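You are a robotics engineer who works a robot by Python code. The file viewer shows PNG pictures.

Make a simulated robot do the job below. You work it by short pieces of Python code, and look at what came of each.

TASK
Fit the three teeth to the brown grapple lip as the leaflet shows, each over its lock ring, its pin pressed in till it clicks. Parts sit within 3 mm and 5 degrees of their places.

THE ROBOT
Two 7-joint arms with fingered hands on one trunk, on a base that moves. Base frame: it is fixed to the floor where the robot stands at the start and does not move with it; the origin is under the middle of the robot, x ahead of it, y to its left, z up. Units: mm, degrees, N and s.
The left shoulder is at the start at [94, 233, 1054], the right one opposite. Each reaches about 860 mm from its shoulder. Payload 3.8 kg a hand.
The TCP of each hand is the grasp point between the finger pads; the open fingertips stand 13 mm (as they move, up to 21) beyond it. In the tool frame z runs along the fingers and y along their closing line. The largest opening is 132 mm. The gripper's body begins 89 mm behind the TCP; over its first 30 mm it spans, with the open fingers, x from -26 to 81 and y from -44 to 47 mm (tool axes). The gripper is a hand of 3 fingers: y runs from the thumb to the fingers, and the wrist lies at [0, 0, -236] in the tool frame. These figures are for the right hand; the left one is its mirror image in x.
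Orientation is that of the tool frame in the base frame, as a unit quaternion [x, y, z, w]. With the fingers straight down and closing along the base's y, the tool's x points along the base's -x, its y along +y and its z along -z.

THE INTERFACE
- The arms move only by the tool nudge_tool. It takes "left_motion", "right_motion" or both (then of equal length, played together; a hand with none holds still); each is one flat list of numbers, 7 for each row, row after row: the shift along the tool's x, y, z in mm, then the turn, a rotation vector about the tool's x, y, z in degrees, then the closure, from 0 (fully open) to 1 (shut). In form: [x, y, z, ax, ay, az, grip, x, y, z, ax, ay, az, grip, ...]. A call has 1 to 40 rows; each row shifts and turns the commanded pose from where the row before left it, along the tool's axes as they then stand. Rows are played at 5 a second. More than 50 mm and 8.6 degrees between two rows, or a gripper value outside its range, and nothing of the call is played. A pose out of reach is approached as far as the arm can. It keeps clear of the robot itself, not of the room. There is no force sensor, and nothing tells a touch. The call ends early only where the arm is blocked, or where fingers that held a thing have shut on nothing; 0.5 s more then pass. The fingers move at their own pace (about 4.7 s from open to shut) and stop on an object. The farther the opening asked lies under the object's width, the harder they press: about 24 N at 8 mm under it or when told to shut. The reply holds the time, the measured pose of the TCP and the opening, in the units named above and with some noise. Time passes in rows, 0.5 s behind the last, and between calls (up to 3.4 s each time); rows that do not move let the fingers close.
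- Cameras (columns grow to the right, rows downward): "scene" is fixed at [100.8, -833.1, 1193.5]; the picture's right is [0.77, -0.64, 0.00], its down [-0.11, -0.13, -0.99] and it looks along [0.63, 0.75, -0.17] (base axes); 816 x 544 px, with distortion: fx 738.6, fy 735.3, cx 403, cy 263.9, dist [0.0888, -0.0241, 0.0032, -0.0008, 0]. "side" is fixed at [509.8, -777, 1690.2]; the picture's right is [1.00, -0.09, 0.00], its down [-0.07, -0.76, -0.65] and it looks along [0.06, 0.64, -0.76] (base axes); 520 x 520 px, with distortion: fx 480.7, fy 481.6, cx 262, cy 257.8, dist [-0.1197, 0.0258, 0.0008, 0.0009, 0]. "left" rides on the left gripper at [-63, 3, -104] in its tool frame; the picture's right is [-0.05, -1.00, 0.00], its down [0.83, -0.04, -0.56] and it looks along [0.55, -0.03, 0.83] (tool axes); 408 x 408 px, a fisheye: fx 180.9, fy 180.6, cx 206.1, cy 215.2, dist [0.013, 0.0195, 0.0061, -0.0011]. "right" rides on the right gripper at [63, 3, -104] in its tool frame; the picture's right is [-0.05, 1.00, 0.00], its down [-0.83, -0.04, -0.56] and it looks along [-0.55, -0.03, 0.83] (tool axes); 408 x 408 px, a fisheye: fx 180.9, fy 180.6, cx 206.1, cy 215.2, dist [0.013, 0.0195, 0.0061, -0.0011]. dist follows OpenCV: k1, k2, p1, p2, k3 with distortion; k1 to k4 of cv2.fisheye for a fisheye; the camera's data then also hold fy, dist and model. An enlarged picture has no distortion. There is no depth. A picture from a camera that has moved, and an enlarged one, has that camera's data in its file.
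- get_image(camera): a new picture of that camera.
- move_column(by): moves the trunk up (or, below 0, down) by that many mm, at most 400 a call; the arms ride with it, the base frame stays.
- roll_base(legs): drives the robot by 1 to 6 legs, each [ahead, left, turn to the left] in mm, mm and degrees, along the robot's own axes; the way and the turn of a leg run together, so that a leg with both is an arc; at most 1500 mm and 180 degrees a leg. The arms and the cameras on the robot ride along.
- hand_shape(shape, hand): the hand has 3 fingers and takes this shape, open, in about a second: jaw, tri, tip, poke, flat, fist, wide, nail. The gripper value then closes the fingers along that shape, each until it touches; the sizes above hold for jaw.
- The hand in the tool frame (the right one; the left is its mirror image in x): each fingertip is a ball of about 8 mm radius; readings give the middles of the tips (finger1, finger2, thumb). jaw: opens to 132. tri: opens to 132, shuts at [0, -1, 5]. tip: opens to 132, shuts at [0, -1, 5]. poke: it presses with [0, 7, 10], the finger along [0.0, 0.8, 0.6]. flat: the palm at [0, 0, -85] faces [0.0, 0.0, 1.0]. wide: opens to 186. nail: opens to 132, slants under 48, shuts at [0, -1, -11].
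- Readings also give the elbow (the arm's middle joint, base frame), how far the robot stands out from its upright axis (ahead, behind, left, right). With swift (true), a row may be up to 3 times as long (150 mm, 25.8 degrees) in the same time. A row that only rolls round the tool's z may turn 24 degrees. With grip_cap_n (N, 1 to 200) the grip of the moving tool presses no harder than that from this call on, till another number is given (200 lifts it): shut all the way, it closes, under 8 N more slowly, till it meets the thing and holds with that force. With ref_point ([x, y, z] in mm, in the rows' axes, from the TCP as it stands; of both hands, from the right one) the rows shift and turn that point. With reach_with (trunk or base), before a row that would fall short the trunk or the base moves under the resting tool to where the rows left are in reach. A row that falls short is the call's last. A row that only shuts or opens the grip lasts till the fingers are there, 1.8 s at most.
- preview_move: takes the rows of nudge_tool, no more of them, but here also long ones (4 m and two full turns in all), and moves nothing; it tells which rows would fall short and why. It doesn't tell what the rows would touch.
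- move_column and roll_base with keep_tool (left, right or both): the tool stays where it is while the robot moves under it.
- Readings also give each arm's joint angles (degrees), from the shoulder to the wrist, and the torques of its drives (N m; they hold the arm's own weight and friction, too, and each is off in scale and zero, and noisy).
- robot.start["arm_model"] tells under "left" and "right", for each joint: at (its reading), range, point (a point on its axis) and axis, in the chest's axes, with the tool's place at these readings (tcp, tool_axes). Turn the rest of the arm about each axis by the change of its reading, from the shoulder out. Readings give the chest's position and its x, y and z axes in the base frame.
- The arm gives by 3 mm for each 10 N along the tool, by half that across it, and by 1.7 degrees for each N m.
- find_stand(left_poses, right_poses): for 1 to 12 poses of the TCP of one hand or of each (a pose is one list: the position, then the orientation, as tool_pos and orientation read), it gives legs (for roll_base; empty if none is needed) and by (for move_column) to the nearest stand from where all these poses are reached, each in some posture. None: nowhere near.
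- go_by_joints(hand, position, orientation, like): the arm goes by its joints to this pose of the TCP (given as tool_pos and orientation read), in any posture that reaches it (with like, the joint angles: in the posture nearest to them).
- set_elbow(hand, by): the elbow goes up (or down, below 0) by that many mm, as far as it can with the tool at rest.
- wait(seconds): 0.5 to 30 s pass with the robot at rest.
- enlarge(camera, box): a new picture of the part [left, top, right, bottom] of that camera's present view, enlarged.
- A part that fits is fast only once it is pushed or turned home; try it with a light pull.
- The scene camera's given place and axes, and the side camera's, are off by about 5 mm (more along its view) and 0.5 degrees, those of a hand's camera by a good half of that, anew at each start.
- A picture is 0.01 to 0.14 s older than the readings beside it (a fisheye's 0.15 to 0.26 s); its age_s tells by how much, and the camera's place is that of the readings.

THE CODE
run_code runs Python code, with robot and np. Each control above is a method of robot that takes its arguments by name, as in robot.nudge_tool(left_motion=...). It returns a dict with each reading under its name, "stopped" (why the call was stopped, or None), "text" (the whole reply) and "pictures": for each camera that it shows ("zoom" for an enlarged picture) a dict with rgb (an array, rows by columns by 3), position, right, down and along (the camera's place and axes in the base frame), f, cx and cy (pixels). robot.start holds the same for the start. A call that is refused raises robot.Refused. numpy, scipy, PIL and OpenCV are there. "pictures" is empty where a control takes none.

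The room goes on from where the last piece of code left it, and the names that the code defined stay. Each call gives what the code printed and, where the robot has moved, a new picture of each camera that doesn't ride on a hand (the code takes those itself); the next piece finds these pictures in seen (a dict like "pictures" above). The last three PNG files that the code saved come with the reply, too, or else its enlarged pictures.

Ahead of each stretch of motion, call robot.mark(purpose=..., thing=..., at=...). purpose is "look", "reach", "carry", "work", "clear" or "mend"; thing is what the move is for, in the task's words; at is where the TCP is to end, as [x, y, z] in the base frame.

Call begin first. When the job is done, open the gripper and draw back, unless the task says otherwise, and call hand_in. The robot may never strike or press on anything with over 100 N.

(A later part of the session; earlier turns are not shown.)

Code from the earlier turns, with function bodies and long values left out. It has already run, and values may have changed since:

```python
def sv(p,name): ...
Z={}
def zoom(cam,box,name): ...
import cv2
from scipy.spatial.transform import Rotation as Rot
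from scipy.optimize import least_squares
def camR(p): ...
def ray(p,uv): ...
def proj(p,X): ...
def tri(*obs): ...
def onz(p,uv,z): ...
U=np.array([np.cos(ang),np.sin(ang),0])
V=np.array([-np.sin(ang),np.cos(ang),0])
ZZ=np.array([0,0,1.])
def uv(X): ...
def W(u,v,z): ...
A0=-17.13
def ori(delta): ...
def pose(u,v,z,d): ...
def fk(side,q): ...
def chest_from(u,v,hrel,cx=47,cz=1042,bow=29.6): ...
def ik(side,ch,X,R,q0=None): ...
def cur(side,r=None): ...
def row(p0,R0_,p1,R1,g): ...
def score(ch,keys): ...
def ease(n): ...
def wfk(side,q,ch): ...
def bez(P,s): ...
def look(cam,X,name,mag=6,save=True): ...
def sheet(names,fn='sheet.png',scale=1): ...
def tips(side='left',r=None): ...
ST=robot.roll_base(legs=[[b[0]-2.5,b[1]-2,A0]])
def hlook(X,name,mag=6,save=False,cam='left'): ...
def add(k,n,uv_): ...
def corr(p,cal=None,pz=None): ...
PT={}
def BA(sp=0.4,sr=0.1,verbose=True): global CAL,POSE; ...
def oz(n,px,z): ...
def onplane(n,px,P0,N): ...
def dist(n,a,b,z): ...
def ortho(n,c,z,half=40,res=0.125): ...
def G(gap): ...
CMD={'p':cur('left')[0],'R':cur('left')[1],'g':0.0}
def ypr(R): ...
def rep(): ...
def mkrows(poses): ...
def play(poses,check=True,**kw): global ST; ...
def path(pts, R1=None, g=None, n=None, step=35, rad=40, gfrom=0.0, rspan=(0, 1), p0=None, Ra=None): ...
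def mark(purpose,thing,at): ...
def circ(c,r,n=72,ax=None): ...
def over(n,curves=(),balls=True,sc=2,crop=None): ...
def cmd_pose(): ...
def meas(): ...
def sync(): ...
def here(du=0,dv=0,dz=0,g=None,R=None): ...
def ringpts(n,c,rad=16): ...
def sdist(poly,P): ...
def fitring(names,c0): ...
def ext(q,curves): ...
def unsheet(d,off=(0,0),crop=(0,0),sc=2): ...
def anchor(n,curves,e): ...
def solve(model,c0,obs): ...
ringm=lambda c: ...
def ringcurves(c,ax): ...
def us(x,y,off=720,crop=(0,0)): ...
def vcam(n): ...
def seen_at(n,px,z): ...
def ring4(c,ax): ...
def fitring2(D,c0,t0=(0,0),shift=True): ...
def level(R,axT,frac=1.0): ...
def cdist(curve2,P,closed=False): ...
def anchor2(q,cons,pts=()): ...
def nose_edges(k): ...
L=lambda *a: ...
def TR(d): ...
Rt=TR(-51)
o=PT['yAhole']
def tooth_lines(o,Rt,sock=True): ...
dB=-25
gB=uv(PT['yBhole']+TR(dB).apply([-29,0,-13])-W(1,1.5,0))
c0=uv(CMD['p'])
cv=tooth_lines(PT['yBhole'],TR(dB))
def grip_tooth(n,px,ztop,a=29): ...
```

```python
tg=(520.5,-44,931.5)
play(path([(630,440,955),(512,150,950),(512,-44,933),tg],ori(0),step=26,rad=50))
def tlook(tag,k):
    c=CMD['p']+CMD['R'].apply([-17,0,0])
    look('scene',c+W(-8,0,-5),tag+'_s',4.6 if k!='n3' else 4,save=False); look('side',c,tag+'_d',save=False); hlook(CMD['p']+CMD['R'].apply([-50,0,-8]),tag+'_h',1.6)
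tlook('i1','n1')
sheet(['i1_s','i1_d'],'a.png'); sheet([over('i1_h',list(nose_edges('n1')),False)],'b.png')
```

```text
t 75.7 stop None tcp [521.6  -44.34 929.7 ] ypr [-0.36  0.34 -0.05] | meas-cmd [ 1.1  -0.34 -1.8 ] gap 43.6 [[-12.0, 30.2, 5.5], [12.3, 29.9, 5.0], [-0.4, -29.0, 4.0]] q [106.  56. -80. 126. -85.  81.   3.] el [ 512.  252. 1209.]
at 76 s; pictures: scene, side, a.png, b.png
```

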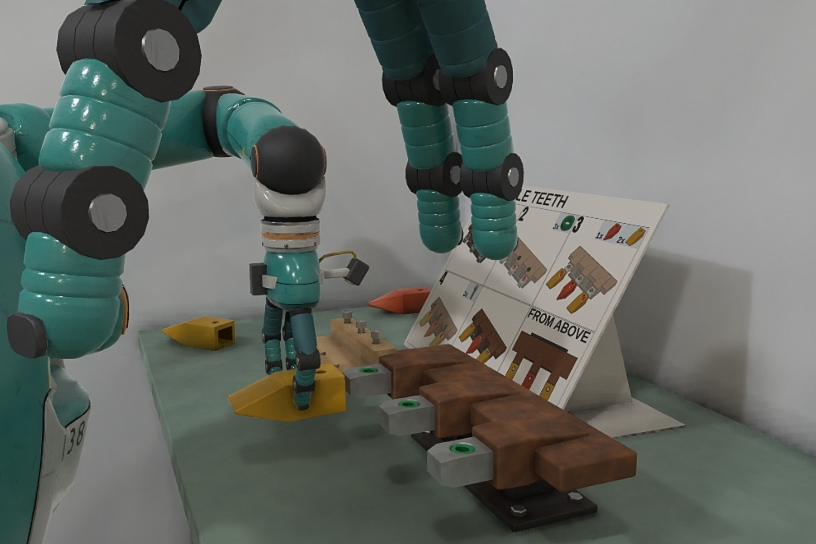

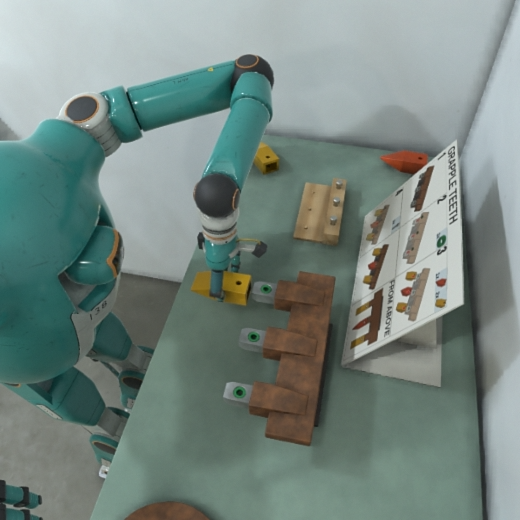

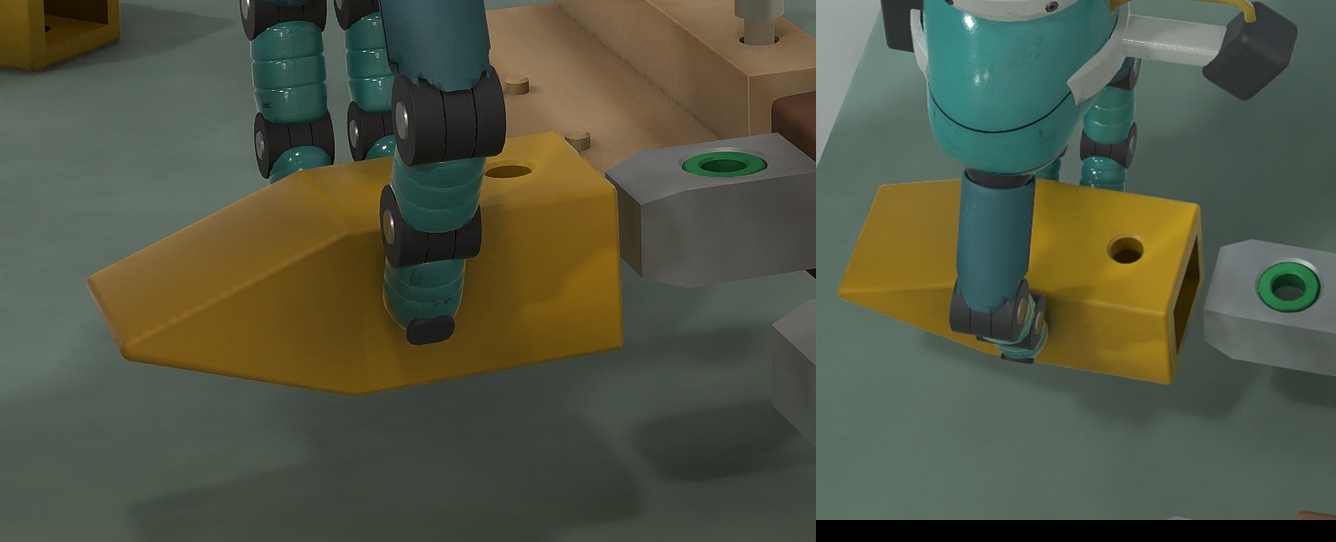

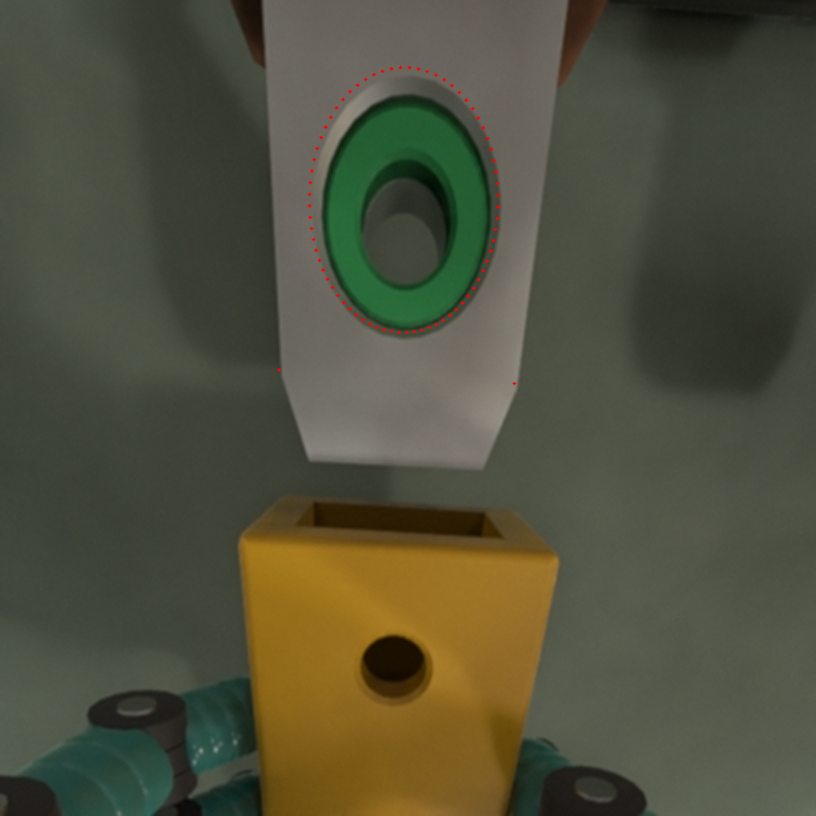

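```python
def tmask(q,red=False):
    hsv=cv2.cvtColor(cv2.GaussianBlur(np.asarray(q['rgb']).astype(np.uint8),(0,0),0.6),cv2.COLOR_RGB2HSV).astype(int); im=np.asarray(q['rgb']).astype(float)
    return hsv,im
SH={'y':np.array([19.4,23.5,39,-43,-90,22,2.]),'r':np.array([19.4,23.5,39,-43,-105,3,2.])}
RR=1.2
def tverts(sh):
    a1,w,h,a2,a3,w3,h3=sh; v=[]
    for s in (1,-1):
        for t in (1,-1):
            v+=[(a1-RR,s*(w-RR),-h/2+t*(h/2-RR)),(a2,s*(w-RR),-h/2+t*(h/2-RR)),(a3+RR,s*(w3-RR),-h/2+t*(h3-RR))]
    return np.array(v)
def hull2(q,X):
    P=proj(q,X); idx=cv2.convexHull(P.astype(np.float32),returnPoints=False)[:,0]; return idx
from scipy.ndimage import map_coordinates, gaussian_filter
SPH=np.array([[np.cos(a)*np.cos(b),np.sin(a)*np.cos(b),np.sin(b)] for a in np.arange(12)*np.pi/6 for b in np.arange(-3,4)*np.pi/6])*RR
def tsil(q,o,Rt,sh):
    X=o+Rt.apply((tverts(sh)[:,None]+SPH[None]).reshape(-1,3)); P=proj(q,X); return P[cv2.convexHull(P.astype(np.float32),returnPoints=False)[:,0]]
def tedges(q,o,Rt,sh,kind,rng):
    im=gaussian_filter(np.asarray(q['rgb']).astype(float),(0.6,0.6,0)); H,Wd=im.shape[:2]; P=tsil(q,o,Rt,sh); c=P.mean(0); out=[]
    def ist(x):
        r,g,b=x.T; return ((b<0.42*r)&(g>0.55*r)&(g<0.9*r)) if kind=='y' else ((g<0.52*r)&(b<0.45*r))
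    for A,B in zip(P,np.roll(P,-1,0)):
        l=np.linalg.norm(B-A)
        if l<10: continue
        d=(B-A)/l; n=np.array([d[1],-d[0]]); n*=np.sign(n@(A-c))
        for s in np.arange(4,l-3,5):
            p=A+d*s; ts=np.arange(-rng-5,rng+5.01,0.25); Q=p+ts[:,None]*n
            if Q.min()<1 or Q[:,0].max()>Wd-2 or Q[:,1].max()>H-2: continue
            v=np.stack([map_coordinates(im[...,k],[Q[:,1],Q[:,0]],order=1) for k in range(3)],1); m=ist(v)
            if not m[:8].all() or m[-8:].any(): continue
            i=np.argmin(m)
            if i<14 or i>len(ts)-15: continue
            ci,co=v[i-12],v[i+12]
            if co[0]<0.68*co[1] or np.linalg.norm(ci-co)<25: continue      # a finger
            if co.max()<62 and co[1]<co[0]*1.04: continue               # a knuckle
            w=(v[i-12:i+13]-ci)@(co-ci)/((co-ci)@(co-ci)); j=np.argmax(w>0.5); out.append(Q[i-12+j]-0.125*n)
    return np.array(out)
def fittooth(qs,o,Rt,kind,shape=False):
    sh=SH[kind].copy()
    for rng in (22,8,4):
        E=[tedges(q,o,Rt,sh,kind,rng) for q in qs]
        def un(x): return o+x[:3],Rot.from_rotvec(np.radians(x[3:6]))*Rt,(sh+x[6:] if shape else sh)
        def f(x):
            oo,RRt,s=un(x); r=[cdist(tsil(q,oo,RRt,s),e,True)*((oo-q['position'])@q['along'])/q['f'] for q,e in zip(qs,E) if len(e)]
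            return np.concatenate(r+[x*0.03])
        n=13 if shape else 6
        s=least_squares(f,np.zeros(n),loss='soft_l1' if rng>5 else 'cauchy',f_scale=0.25,jac=lambda x:np.array([(f(x+e*0.02)-f(x-e*0.02))/0.04 for e in np.eye(n)]).T,max_nfev=12)
        o,Rt,sh=un(s.x)
    print('tooth',uv(o),'ypr',(TR(0).inv()*Rt).as_euler('ZYX',degrees=True),'med',np.median(np.abs(s.fun)).round(3),[len(e) for e in E],sh if shape else '')
    return o,Rt,sh
o,Rt,sh=fittooth([corr('s_teeth'),corr('d_teeth'),corr('tB_s'),corr('tB_h')],PT['yBhole'],TR(-25),'y',True); print(Rt.inv().apply(PT['yBhole']-o))
o,Rt,sh2=fittooth([corr('s_teeth'),corr('d_teeth'),corr('c1_yA')],PT['yAhole'],TR(-51),'y',True); print(Rt.inv().apply(PT['yAhole']-o))
```

```text
tooth [871.2  356.62 889.29] ypr [-25.46  -0.02  -0.  ] med 0.057 [106, 103, 112, 68] [-203.67   23.72   39.78 -266.26 -318.69   24.6     1.35]
[-222.31   -1.77    0.26]
tooth [516.49 419.   889.71] ypr [-51.52   0.05   0.22] med 0.083 [154, 83, 78] [ 16.15  23.82  39.21 -48.29 -98.89  24.13   2.13]
[-3.28 -0.31  0.11]
at 76 s; pictures: none, as the robot has not moved
```

```python
SH['y']=np.array([19.3,23.75,39.5,-43.5,-95.7,23.9,1.7])
L0=lambda *a:[us(*x,0) for x in a]
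eL,eR,eC=nose_edges('n1'); n=PT['n1']
qh=anchor2(corr('i1_h'),[(eL,L0((267,100),(281,370))),(eR,L0((557,100),(517,385))),(eC,L0((405,75),(313,205),(501,210),(405,338)))],[(n+W(-26.1,13.1,-2.8),us(308,461,0)),(n+W(-26.1,-13.1,-2.8),us(484,469,0))])
o0=CMD['p']+W(29,0,13)
for qs in ([corr('i1_s'),corr('i1_d')],[corr('i1_s'),corr('i1_d'),qh]):
    o,Rt,_=fittooth(qs,o0,TR(0),'y'); print('mouth - nose axis',uv(o+Rt.apply([19.3,0,-19.75])-(n-12*ZZ)))
cv=tooth_lines(o,Rt)
sheet([over('i1_s',cv,False,crop=(250,100,700,420)),over('i1_d',cv,False,crop=(130,130,450,420))],'a.png')
```

```text
cam shift [ 0.58  0.46 -0.28] res [ 0.42  0.23 -0.68  0.19 -0.29 -0.09 -0.01  0.2   0.24  0.02 -0.32  0.65]
tooth [550.43 -43.29 942.48] ypr [-0.76 -1.47  0.15] med 0.073 [147, 131] 
mouth - nose axis [-34.99  -1.11  -1.23]
tooth [550.39 -43.24 942.46] ypr [-0.74 -1.46  0.1 ] med 0.075 [147, 132, 61] 
mouth - nose axis [-35.03  -1.07  -1.25]
at 76 s; pictures: a.png
```

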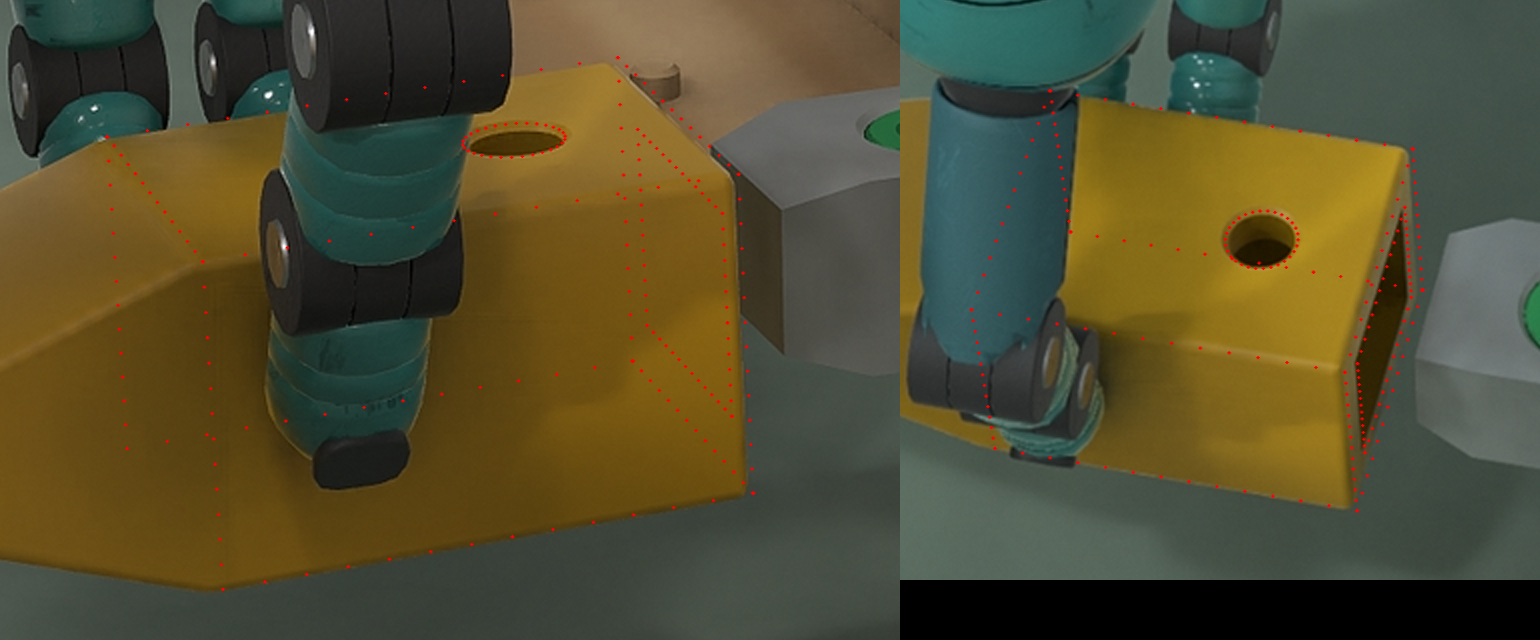

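```python
def slide(o,Rt,k,to=0.0,step=6):
    n=PT[k]+7.75*ZZ; s0=(o-n)@U; dR=TR(0)*Rt.inv(); R1=dR*CMD['R']; p0=CMD['p']; Ra=CMD['R']
    base=n+dR.apply(p0-o); e=base+s0*U-p0; N=int(np.ceil((to-s0)/step))+1; ps=[]
    for i,s in enumerate(ease(N)):
        w=min(1,(i+1)/2) if N>1 else 1; ps.append((p0+e*w+U*(to-s0)*s,Rot.from_rotvec(dR.as_rotvec()*w)*Ra,CMD['g']))
    return ps
ps=slide(o,Rt,'n1',-3)
mark('work','yellow tooth',uv(ps[-1][0])+[5,0,0]); play(ps)
tlook('i1b','n1')
o,Rt,_=fittooth([corr('i1b_s'),corr('i1b_d')],PT['n1']+W(-3,0,7.75),TR(0),'y'); print(uv(o-PT['n1'])); print(ST['left_joint torques'])
sheet(['i1b_s','i1b_d'],'a.png')
```

```text
t 78.8 stop None tcp [571.26 -44.2  933.9 ] ypr [ 0.58  1.49 -0.1 ] | meas-cmd [-0.81 -0.65 -0.12] gap 43.1 [[-12.0, 30.2, 5.5], [12.3, 29.9, 5.0], [-0.4, -29.0, 4.0]] q [105.  55. -80. 115. -83.  83.  -6.] el [ 517.  244. 1204.]
tooth [601.57 -42.35 944.89] ypr [-0.18  1.13  0.68] med 0.083 [140, 135] 
[-3.65  0.04  8.42]
[18.64, 7.45, 9.71, -0.73, 0.37, 0.29, 0.08]
at 79 s; pictures: scene, side, a.png
```

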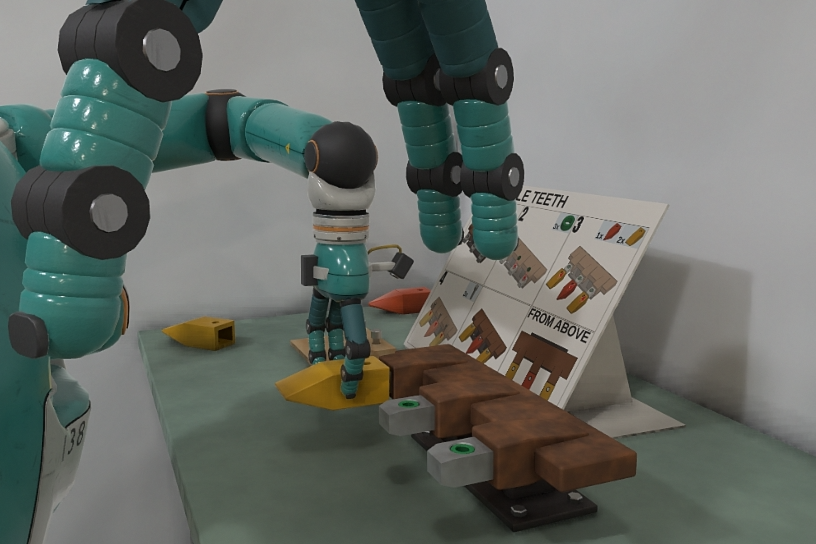

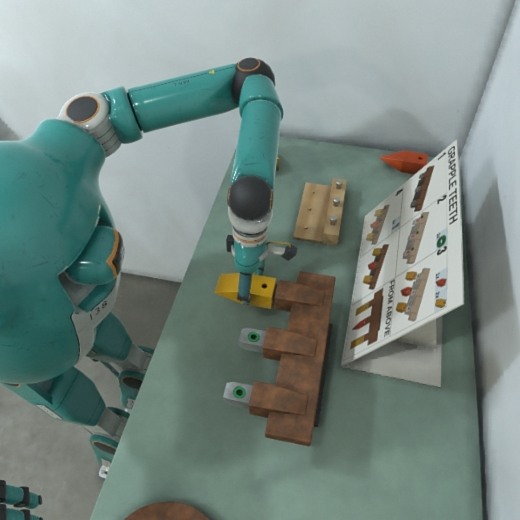

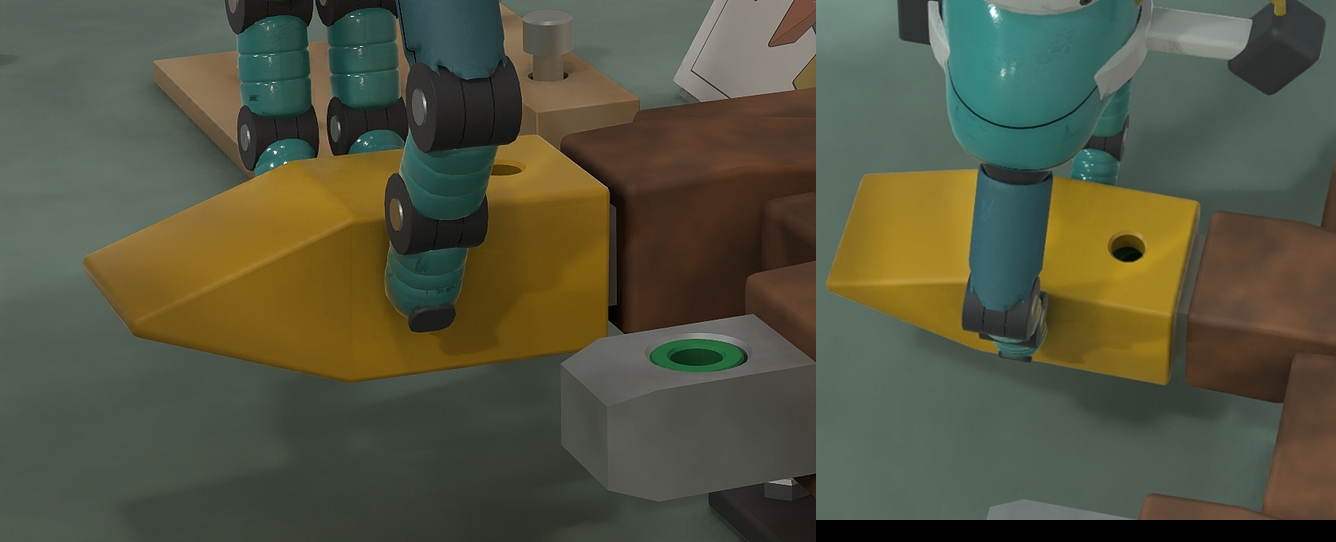

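```python
play([here(2.2,0,-0.8),here(4.2,0,-1.3),here(5.8,0,-1.3)],check=False)
tlook('i1c','n1'); hlook(PT['n1']+8*ZZ,'i1c_hh',4)
o,Rt,_=fittooth([corr('i1c_s'),corr('i1c_d')],PT['n1']+W(0,0,7.75),TR(0),'y'); print(uv(o-PT['n1'])); print(ST['left_joint torques'])
sheet(['i1c_s','i1c_hh'],'a.png')
```

```text
t 80.2 stop None tcp [575.92 -43.71 933.  ] ypr [ 0.58  1.49 -0.1 ] | meas-cmd [-1.95 -0.15  0.28] gap 43.1 [[-12.0, 30.2, 5.5], [12.3, 29.9, 5.0], [-0.4, -29.0, 4.0]] q [105.  54. -80. 114. -83.  83.  -7.] el [ 517.  244. 1206.]
tooth [605.48 -42.52 945.06] ypr [-0.21 -0.2   0.39] med 0.064 [152, 129] 
[ 0.25 -0.13  8.59]
[17.58, 6.91, 9.17, -2.27, -0.55, -0.29, 0.01]
at 80 s; pictures: scene, side, a.png
```

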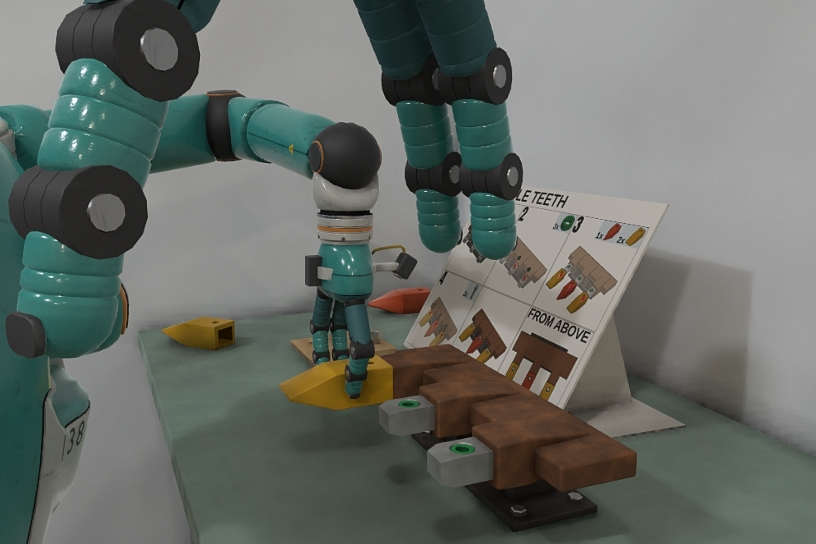

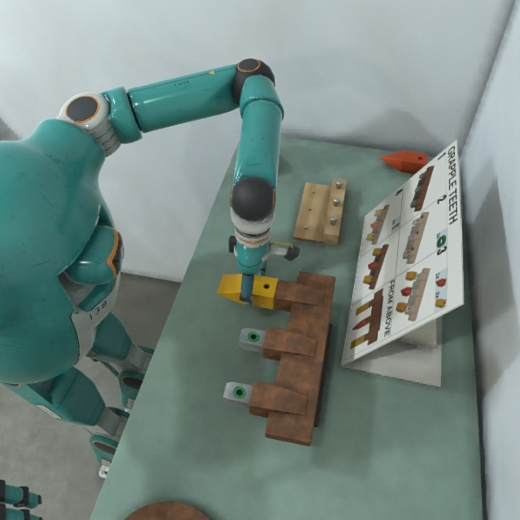

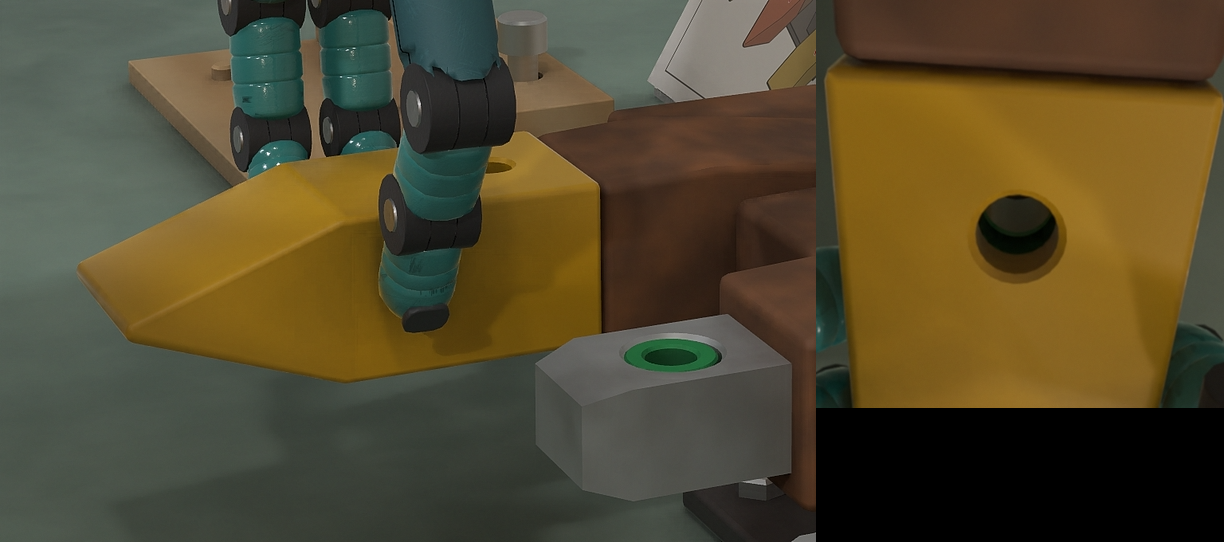

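```python
mark('clear','yellow tooth',uv(CMD['p']+W(-1,0,-1.5)))
play([here(-1.0,0,-1.5),here(-1.0,0,-1.5,G(70))],check=False)
tlook('i1d','n1'); hlook(PT['n1']+8*ZZ,'i1d_hh',4)
o,Rt,_=fittooth([corr('i1d_s'),corr('i1d_d')],PT['n1']+W(0,0,7.75),TR(0),'y'); print(uv(o-PT['n1'])); print(ST['left_joint torques'])
sheet(['i1d_s','i1d_hh'],'a.png')
```

```text
t 81.6 stop None tcp [577.12 -45.22 931.9 ] ypr [ 0.8   1.6  -0.11] | meas-cmd [ 0.25 -1.66  0.68] gap 68.6 [[-12.1, 41.9, 5.5], [11.0, 43.9, 5.1], [-0.2, -44.0, 4.0]] q [105.  54. -80. 114. -83.  83.  -7.] el [ 513.  247. 1204.]
tooth [605.06 -42.74 944.28] ypr [-0.17 -0.79  0.77] med 0.06 [150, 121] 
[-0.16 -0.35  7.81]
[13.4, 5.8, 6.1, -0.3, 0.06, -0.1, 0.04]
at 82 s; pictures: scene, side, a.png
```

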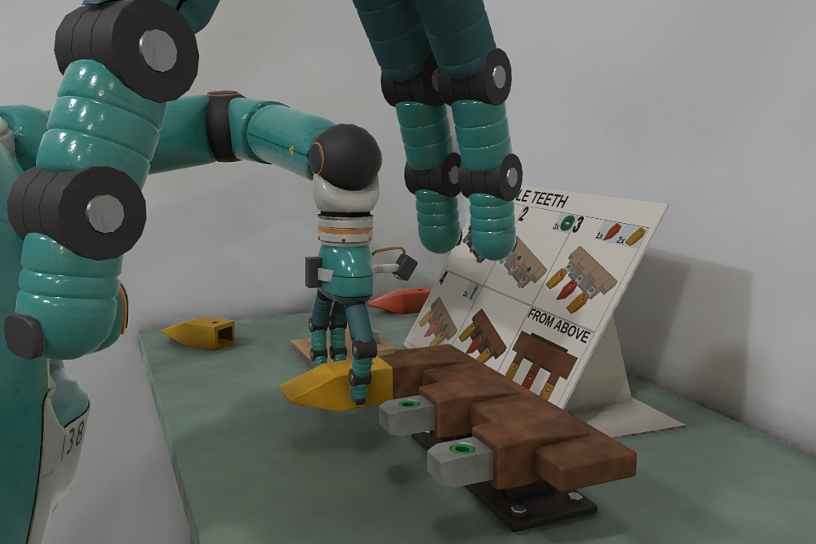

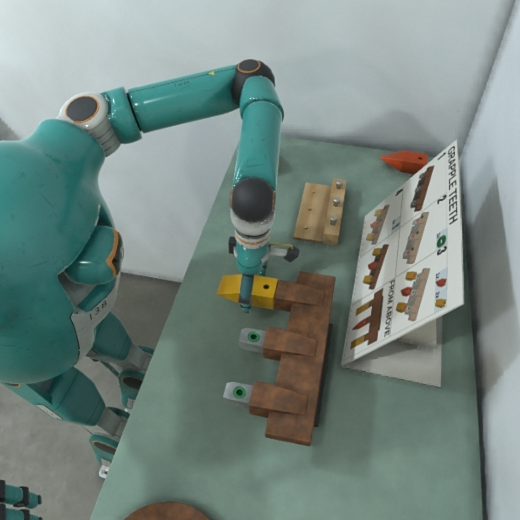

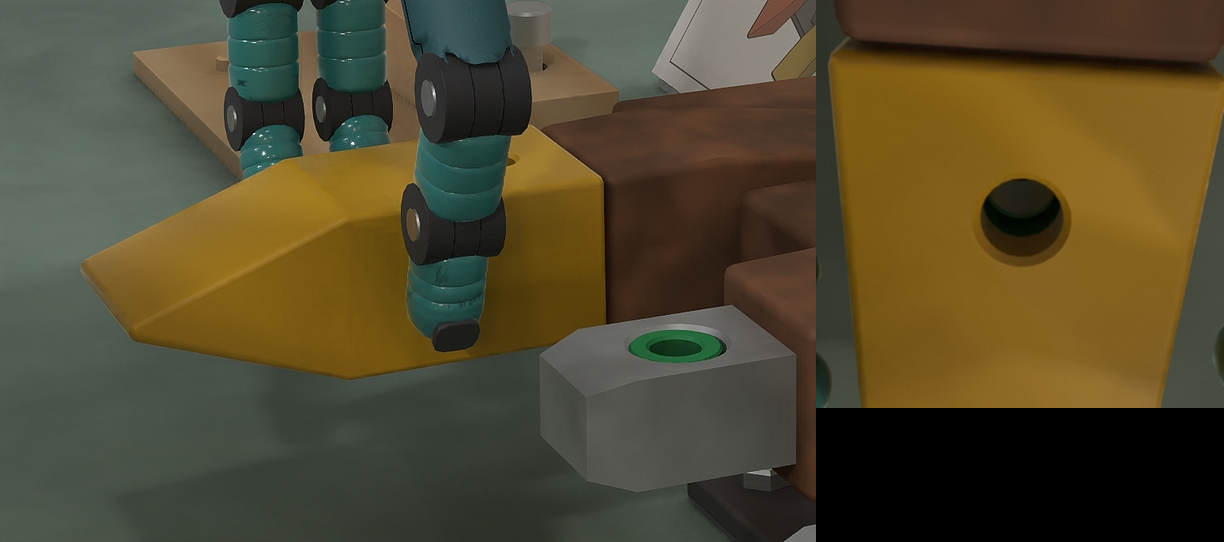

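```python
dA=-51.3; gA=uv(PT['yAhole']+TR(dA).apply([-30,0,-13])-W(1,1.2,0)); print(gA)
c0=uv(CMD['p']); mark('reach','yellow tooth',gA)
play(path([(c0[0],c0[1],1000),(gA[0],gA[1],965),(gA[0],gA[1],912)],ori(dA),G(70),step=30,rad=36))
hlook(PT['yAhole']+TR(dA).apply([-12,0,-5]),'tA_h',2.4)
look('scene',PT['n1']+W(-20,0,-10),'k_s',4.6,save=False); look('side',PT['n1']+W(-20,0,-10),'k_d',save=False)
o,Rt,_=fittooth([corr('k_s'),corr('k_d')],PT['n1']+W(0,0,7.75),TR(0),'y'); print(uv(o-PT['n1']))
sheet([over('tA_h',tooth_lines(PT['yAhole'],TR(dA)),False)],'a.png')
```

```text
[494.45 443.59 876.82]
t 86.1 stop None tcp [495.76 443.5  913.7 ] ypr [-51.52   0.25  -0.03] | meas-cmd [ 1.32 -0.09  1.7 ] gap 69.1 [[-12.1, 41.9, 5.5], [11.0, 43.9, 5.1], [-0.2, -44.0, 4.0]] q [  84.  119.  -90.  104.  -73.   67. -141.] el [ 220.  416. 1259.]
tooth [605.09 -42.75 944.17] ypr [-0.11 -0.69  0.7 ] med 0.115 [189, 161] 
[-0.13 -0.36  7.71]
at 86 s; pictures: scene, side, a.png
```

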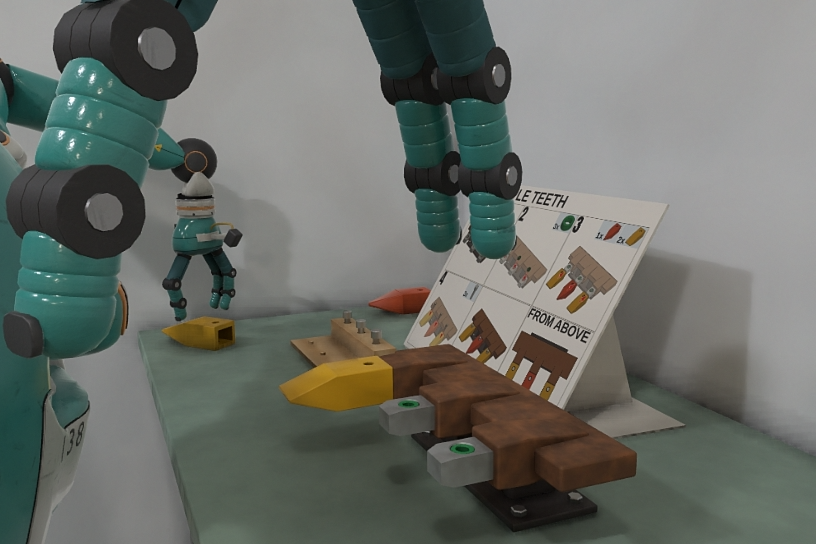

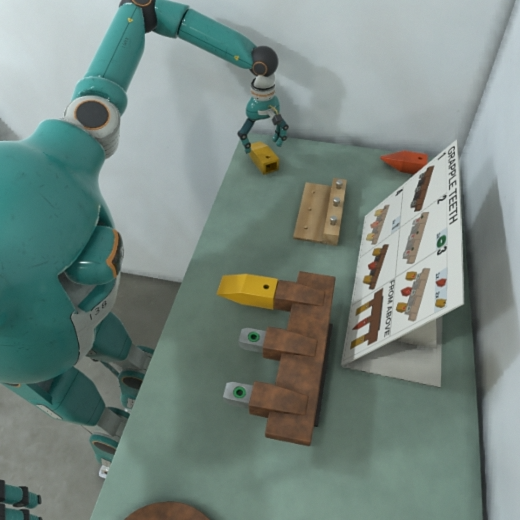

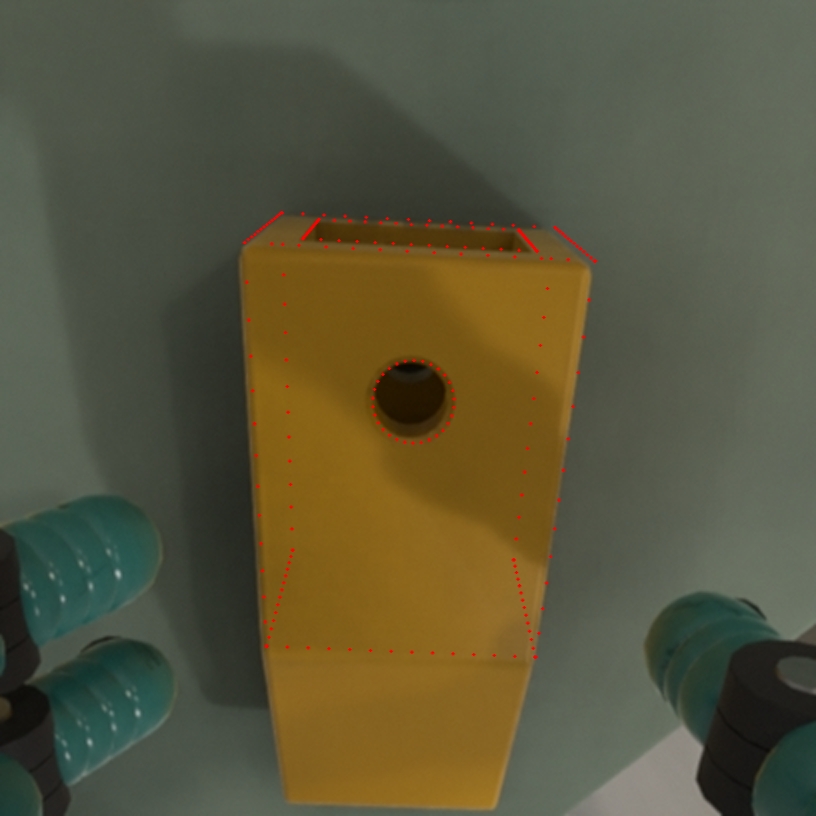

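```python
grip_tooth('tA_h',us(411,399,0),889.4,30)
assert 40<ST['left_finger_gap']<50
tg=(519.5,-262.8,932.3)
mark('carry','yellow tooth',tg)
c0=uv(CMD['p'])
Rn=Rot.from_rotvec(np.radians(0.6)*V)*ori(0.5)
play(path([(c0[0],c0[1],935),(510,90,995),(514,-235,997),(516,tg[1],950),tg],Rn,step=27,rad=45,rspan=(0.06,0.8)))
tlook('i3','n3')
o,Rt,_=fittooth([corr('i3_s'),corr('i3_d')],CMD['p']+W(30,0,12),TR(0),'y'); print('mouth - nose axis',uv(o+Rt.apply([19.3,0,-19.75])-(PT['n3']-12*ZZ)))
sheet([over('i3_s',tooth_lines(o,Rt),False,sc=1,crop=(60,0,780,542)),over('i3_d',tooth_lines(o,Rt),False,sc=1,crop=(80,0,520,520)),'i3_h'],'a.png')
```

```text
hole in tool [-27.76   0.69  22.6 ]
[-0.86  2.18 -0.  ]
t 88.9 stop None tcp [494.15 444.67 876.  ] ypr [-51.43   0.22   0.12] | meas-cmd [ 0.56 -1.09 -0.4 ] gap 43.5 [[-11.9, 30.4, 5.5], [11.8, 30.2, 4.5], [-0.5, -29.0, 3.1]] q [  80.  117.  -93.  103.  -74.   60. -141.] el [ 231.  418. 1252.]
t 95.4 stop None tcp [ 518.45 -264.32  930.7 ] ypr [ 0.58  0.57 -0.08] | meas-cmd [-1.05 -1.52 -1.6 ] gap 43.3 [[-11.9, 30.4, 5.5], [11.8, 30.2, 4.5], [-0.1, -28.2, 3.3]] q [116.  17. -82.  92. -81.  81.   9.] el [ 537.   34. 1211.]
tooth [ 550.01 -263.14  944.82] ypr [ 0.47 -0.18  0.45] med 0.075 [218, 115] 
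mouth - nose axis [-35.85  -0.09   0.56]
at 95 s; pictures: scene, side, a.png
```

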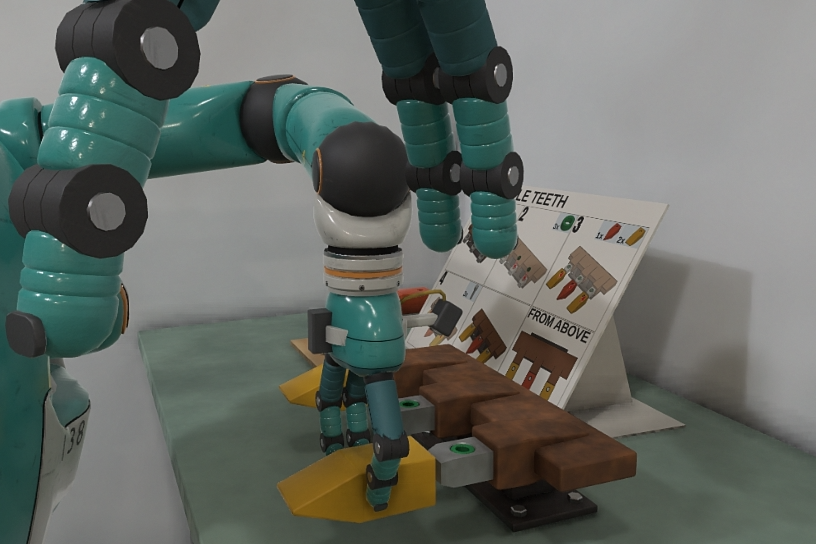

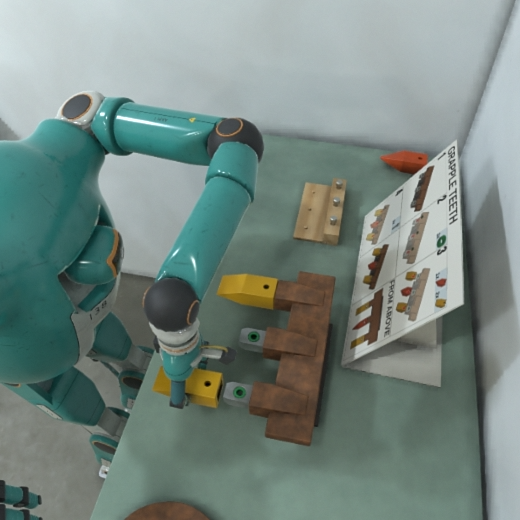

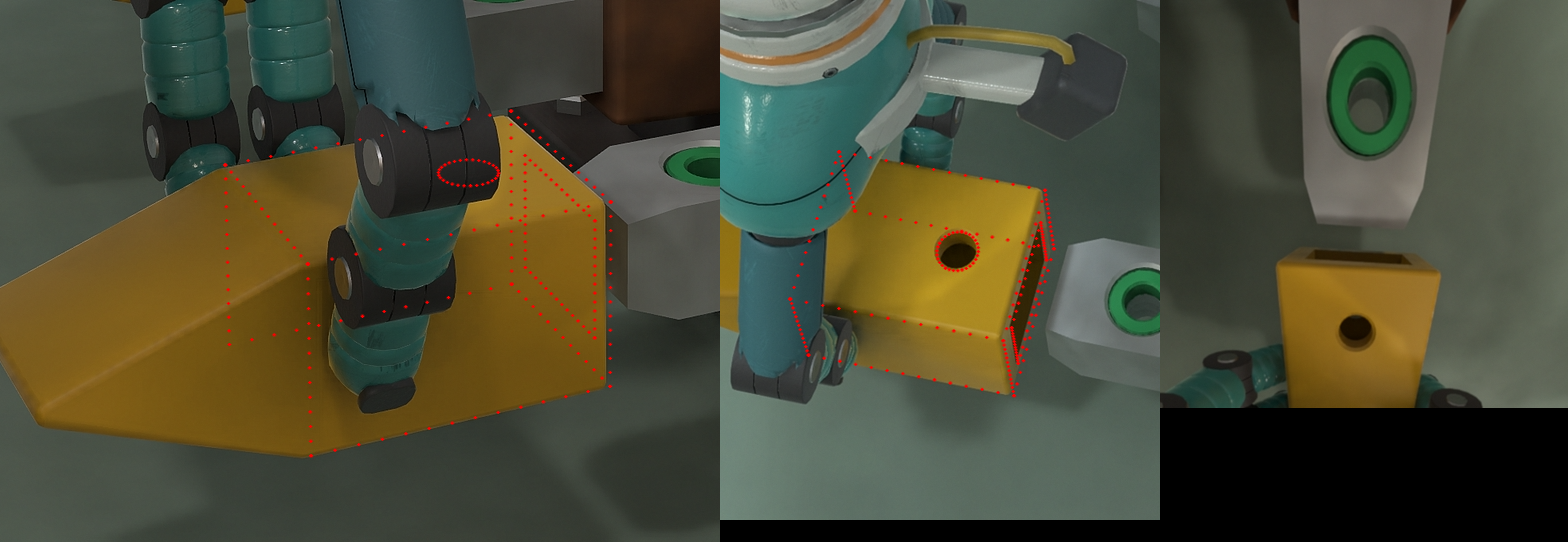

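```python
ps=slide(o,Rt,'n3',2.6); ps=[(p-ZZ*0.6*(i+1)/len(ps),R,g) for i,(p,R,g) in enumerate(ps)]
mark('work','yellow tooth',uv(ps[-1][0])); play(ps)
tlook('i3b','n3'); hlook(PT['n3']+8*ZZ,'i3b_hh',4)
o,Rt,_=fittooth([corr('i3b_s'),corr('i3b_d')],PT['n3']+W(0,0,7.75),TR(0),'y'); print(uv(o-PT['n3'])); print(ST['left_joint torques'])
sheet(['i3b_s','i3b_hh'],'a.png')
```

```text
t 98.0 stop None tcp [ 574.33 -263.63  930.9 ] ypr [-0.01  1.08 -0.51] | meas-cmd [-2.94 -1.38 -0.39] gap 43.3 [[-13.0, 29.3, 4.8], [12.3, 29.3, 5.4], [0.2, -30.1, 4.4]] q [115.  17. -82.  81. -80.  82.  -2.] el [ 538.   32. 1203.]
tooth [ 605.66 -262.98  944.37] ypr [-0.02  0.01  0.38] med 0.074 [160, 96] 
[ 0.44 -0.24  7.8 ]
[19.41, 10.64, 8.65, -2.68, -1.01, -0.39, 0.0]
at 98 s; pictures: scene, side, a.png
```

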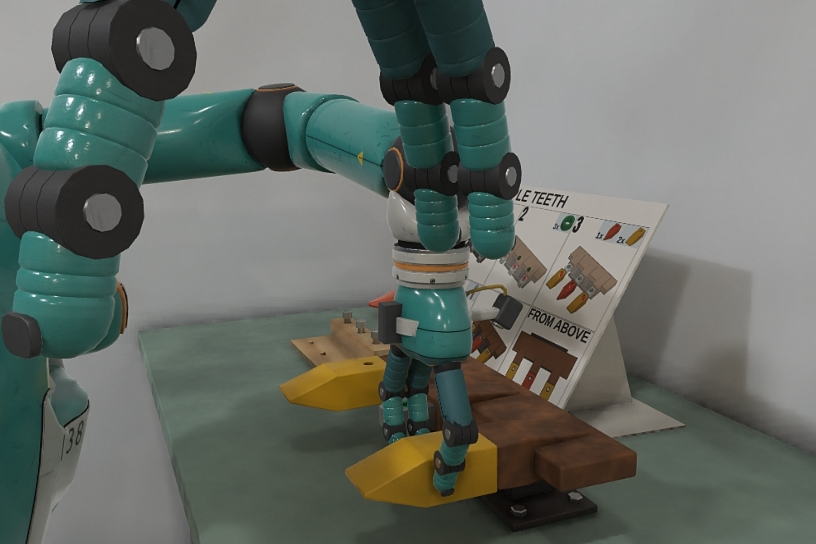

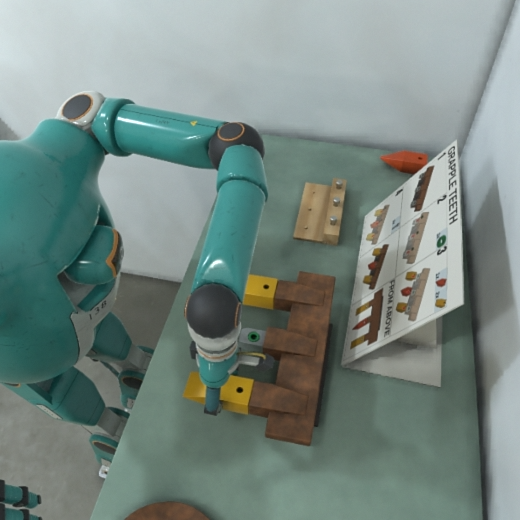

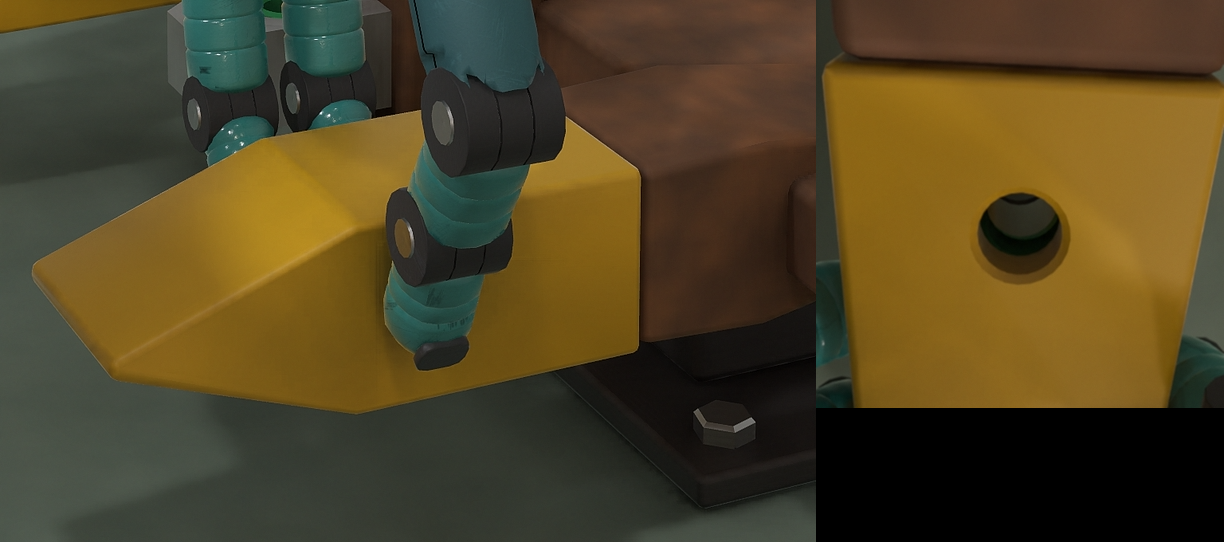

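```python
mark('clear','yellow tooth',uv(CMD['p']+W(-1.6,0,60)))
g=G(70)
play([here(-1.6,0,-0.8),here(-1.6,0,-0.8,g)]+[here(-1.6,0,z,g) for z in (10,30,50,62)],check=False)
look('scene',PT['n3']+W(-20,0,-10),'k_s',4,save=False); look('side',PT['n3']+W(-20,0,-10),'k_d',save=False)
o,Rt,_=fittooth([corr('k_s'),corr('k_d')],PT['n3']+W(0,0,7.75),TR(0),'y'); print(uv(o-PT['n3']))
zoom('scene',[0,330,200,544],'b_s'); zoom('side',[0,210,200,410],'b_d'); Z['b_s']['cam']='scene'; Z['b_d']['cam']='side'
Z['b_h']=robot.get_image(camera='left')['pictures']['left']
sheet([Z['b_s']['rgb'][:,100:700],'b_d','b_h'],'a.png')
print(ST['robot x, y, heading'],ST['chest position'],ST['chest axes'])
PS2={'red':(893,509,876,-2.5),'redup':(885,505,925,-2.5),'mid':(740,420,960,0),'n2pre':(523,-153,931,0),'pin1':(712.7,342,905,0),'pin1up':(712.7,342,975,0),'pin3':(712.7,212,905,0),'n1':(605,-42,955,0),'n1up':(605,-42,1010,0),'n3up':(605,-263,1010,0)}
for st in [(240,-15,-25),(240,5,-20),(235,-10,-30)]:
    ch=chest_from(*st,14.2,1147,16.3); print(st)
    for k,p in PS2.items():
        q,e,el=ik('left',ch,W(*p[:3]),ori(p[3]),[95,80,-80,90,-80,80,-50]); print('  ',k,q.round(0),round(e,1),uv(el).round(0))
```

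```text
t 100.5 stop None tcp [ 574.35 -262.68  994.4 ] ypr [-0.01  0.84 -0.59] | meas-cmd [-1.32 -0.43  1.11] gap 69.3 [[-11.6, 43.5, 4.6], [12.3, 43.7, 5.1], [-0.1, -43.7, 3.6]] q [120.  19. -78.  80. -76.  88.  -3.] el [ 532.   38. 1235.]
tooth [ 604.4  -262.96  944.46] ypr [ 0.05 -1.52  0.92] med 0.111 [172, 159] 
[-0.82 -0.22  7.89]
b_s 2.57 times; it has an f, cx and cy of its own (542, 816, 3)
b_d 2.44 times; it has an f, cx and cy of its own (520, 520, 3)
[117.8, -169.5, -17.3] [132.1, -174.6, 1148.4] [[0.9138, -0.2903, -0.2841], [0.3027, 0.9531, 0.0], [0.2708, -0.086, 0.9588]]
(240, -15, -25)
   red [  61.   93.  -71.   40.  -64.   77. -107.] 0.0 [ 616.  410. 1167.]
   redup [  66.   99.  -72.   47.  -65.   81. -104.] 0.0 [ 601.  420. 1198.]
   mid [ 65. 131. -76. 104. -62.  66. -78.] 0.0 [ 463.  452. 1306.]
   n2pre [118.  39. -88. 123. -81.  73.  41.] 0.0 [ 691.   81. 1250.]
   pin1 [ 59. 128. -73. 120. -71.  56. -59.] 0.0 [ 483.  448. 1302.]
   pin1up [ 74. 132. -74. 119. -67.  70. -61.] 0.0 [ 452.  457. 1301.]
   pin3 [ 15. 115. -14. 126. -78.  64. -30.] 0.0 [ 552.  430. 1267.]
   n1 [113.  66. -86. 133. -79.  77.  24.] 0.0 [ 697.  236. 1253.]
   n1up [120.  69. -83. 131. -70.  81.  21.] 0.0 [ 685.  244. 1283.]
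   n3up [127.  30. -88.  87. -67.  81.  15.] 0.0 [ 657.   29. 1283.]
(240, 5, -20)
   red [  73.   87.  -77.   42.  -69.   78. -102.] 0.0 [ 608.  433. 1164.]
   redup [ 80.  93. -79.  48. -70.  82. -99.] 0.0 [ 594.  444. 1194.]
   mid [ 59. 123. -62. 105. -65.  69. -71.] 0.0 [ 464.  487. 1290.]
   n2pre [120.  31. -88. 114. -79.  73.  36.] 0.0 [ 668.   96. 1249.]
   pin1 [ 46. 119. -51. 119. -74.  61. -52.] 0.0 [ 488.  483. 1279.]
   pin1up [ 61. 123. -55. 118. -68.  72. -54.] 0.0 [ 463.  486. 1292.]
   pin3 [ 76.  99. -66. 125. -85.  75. -24.] 0.0 [ 566.  463. 1214.]
   n1 [116.  56. -88. 125. -78.  76.  21.] 0.0 [ 683.  239. 1257.]
   n1up [122.  59. -85. 123. -70.  80.  18.] 0.0 [ 671.  247. 1288.]
   n3up [128.  20. -88.  75. -66.  82.   9.] 0.0 [ 626.   34. 1276.]
(235, -10, -30)
   red [  45.   99.  -62.   43.  -58.   74. -108.] 0.0 [ 619.  408. 1177.]
   redup [  45.  105.  -59.   49.  -58.   78. -105.] 0.0 [ 604.  415. 1209.]
   mid [ 65. 137. -83. 105. -59.  63. -81.] 0.0 [ 468.  436. 1320.]
   n2pre [117.  44. -88. 125. -82.  73.  44.] 0.0 [ 702.   72. 1248.]
   pin1 [ 60. 134. -80. 121. -69.  52. -62.] 0.0 [ 488.  431. 1317.]
   pin1up [ 77. 139. -80. 120. -67.  69. -63.] 0.0 [ 450.  448. 1306.]
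   pin3 [ 45. 122. -49. 130. -77.  58. -32.] 0.0 [ 554.  416. 1292.]
   n1 [111.  72. -85. 136. -80.  78.  26.] 0.0 [ 707.  233. 1249.]
   n1up [118.  74. -82. 134. -70.  82.  23.] 0.0 [ 696.  241. 1278.]
   n3up [125.  36. -89.  91. -68.  81.  18.] 0.0 [ 671.   26. 1283.]
at 100 s; pictures: scene, side, b_s.png, b_d.png, a.png
```

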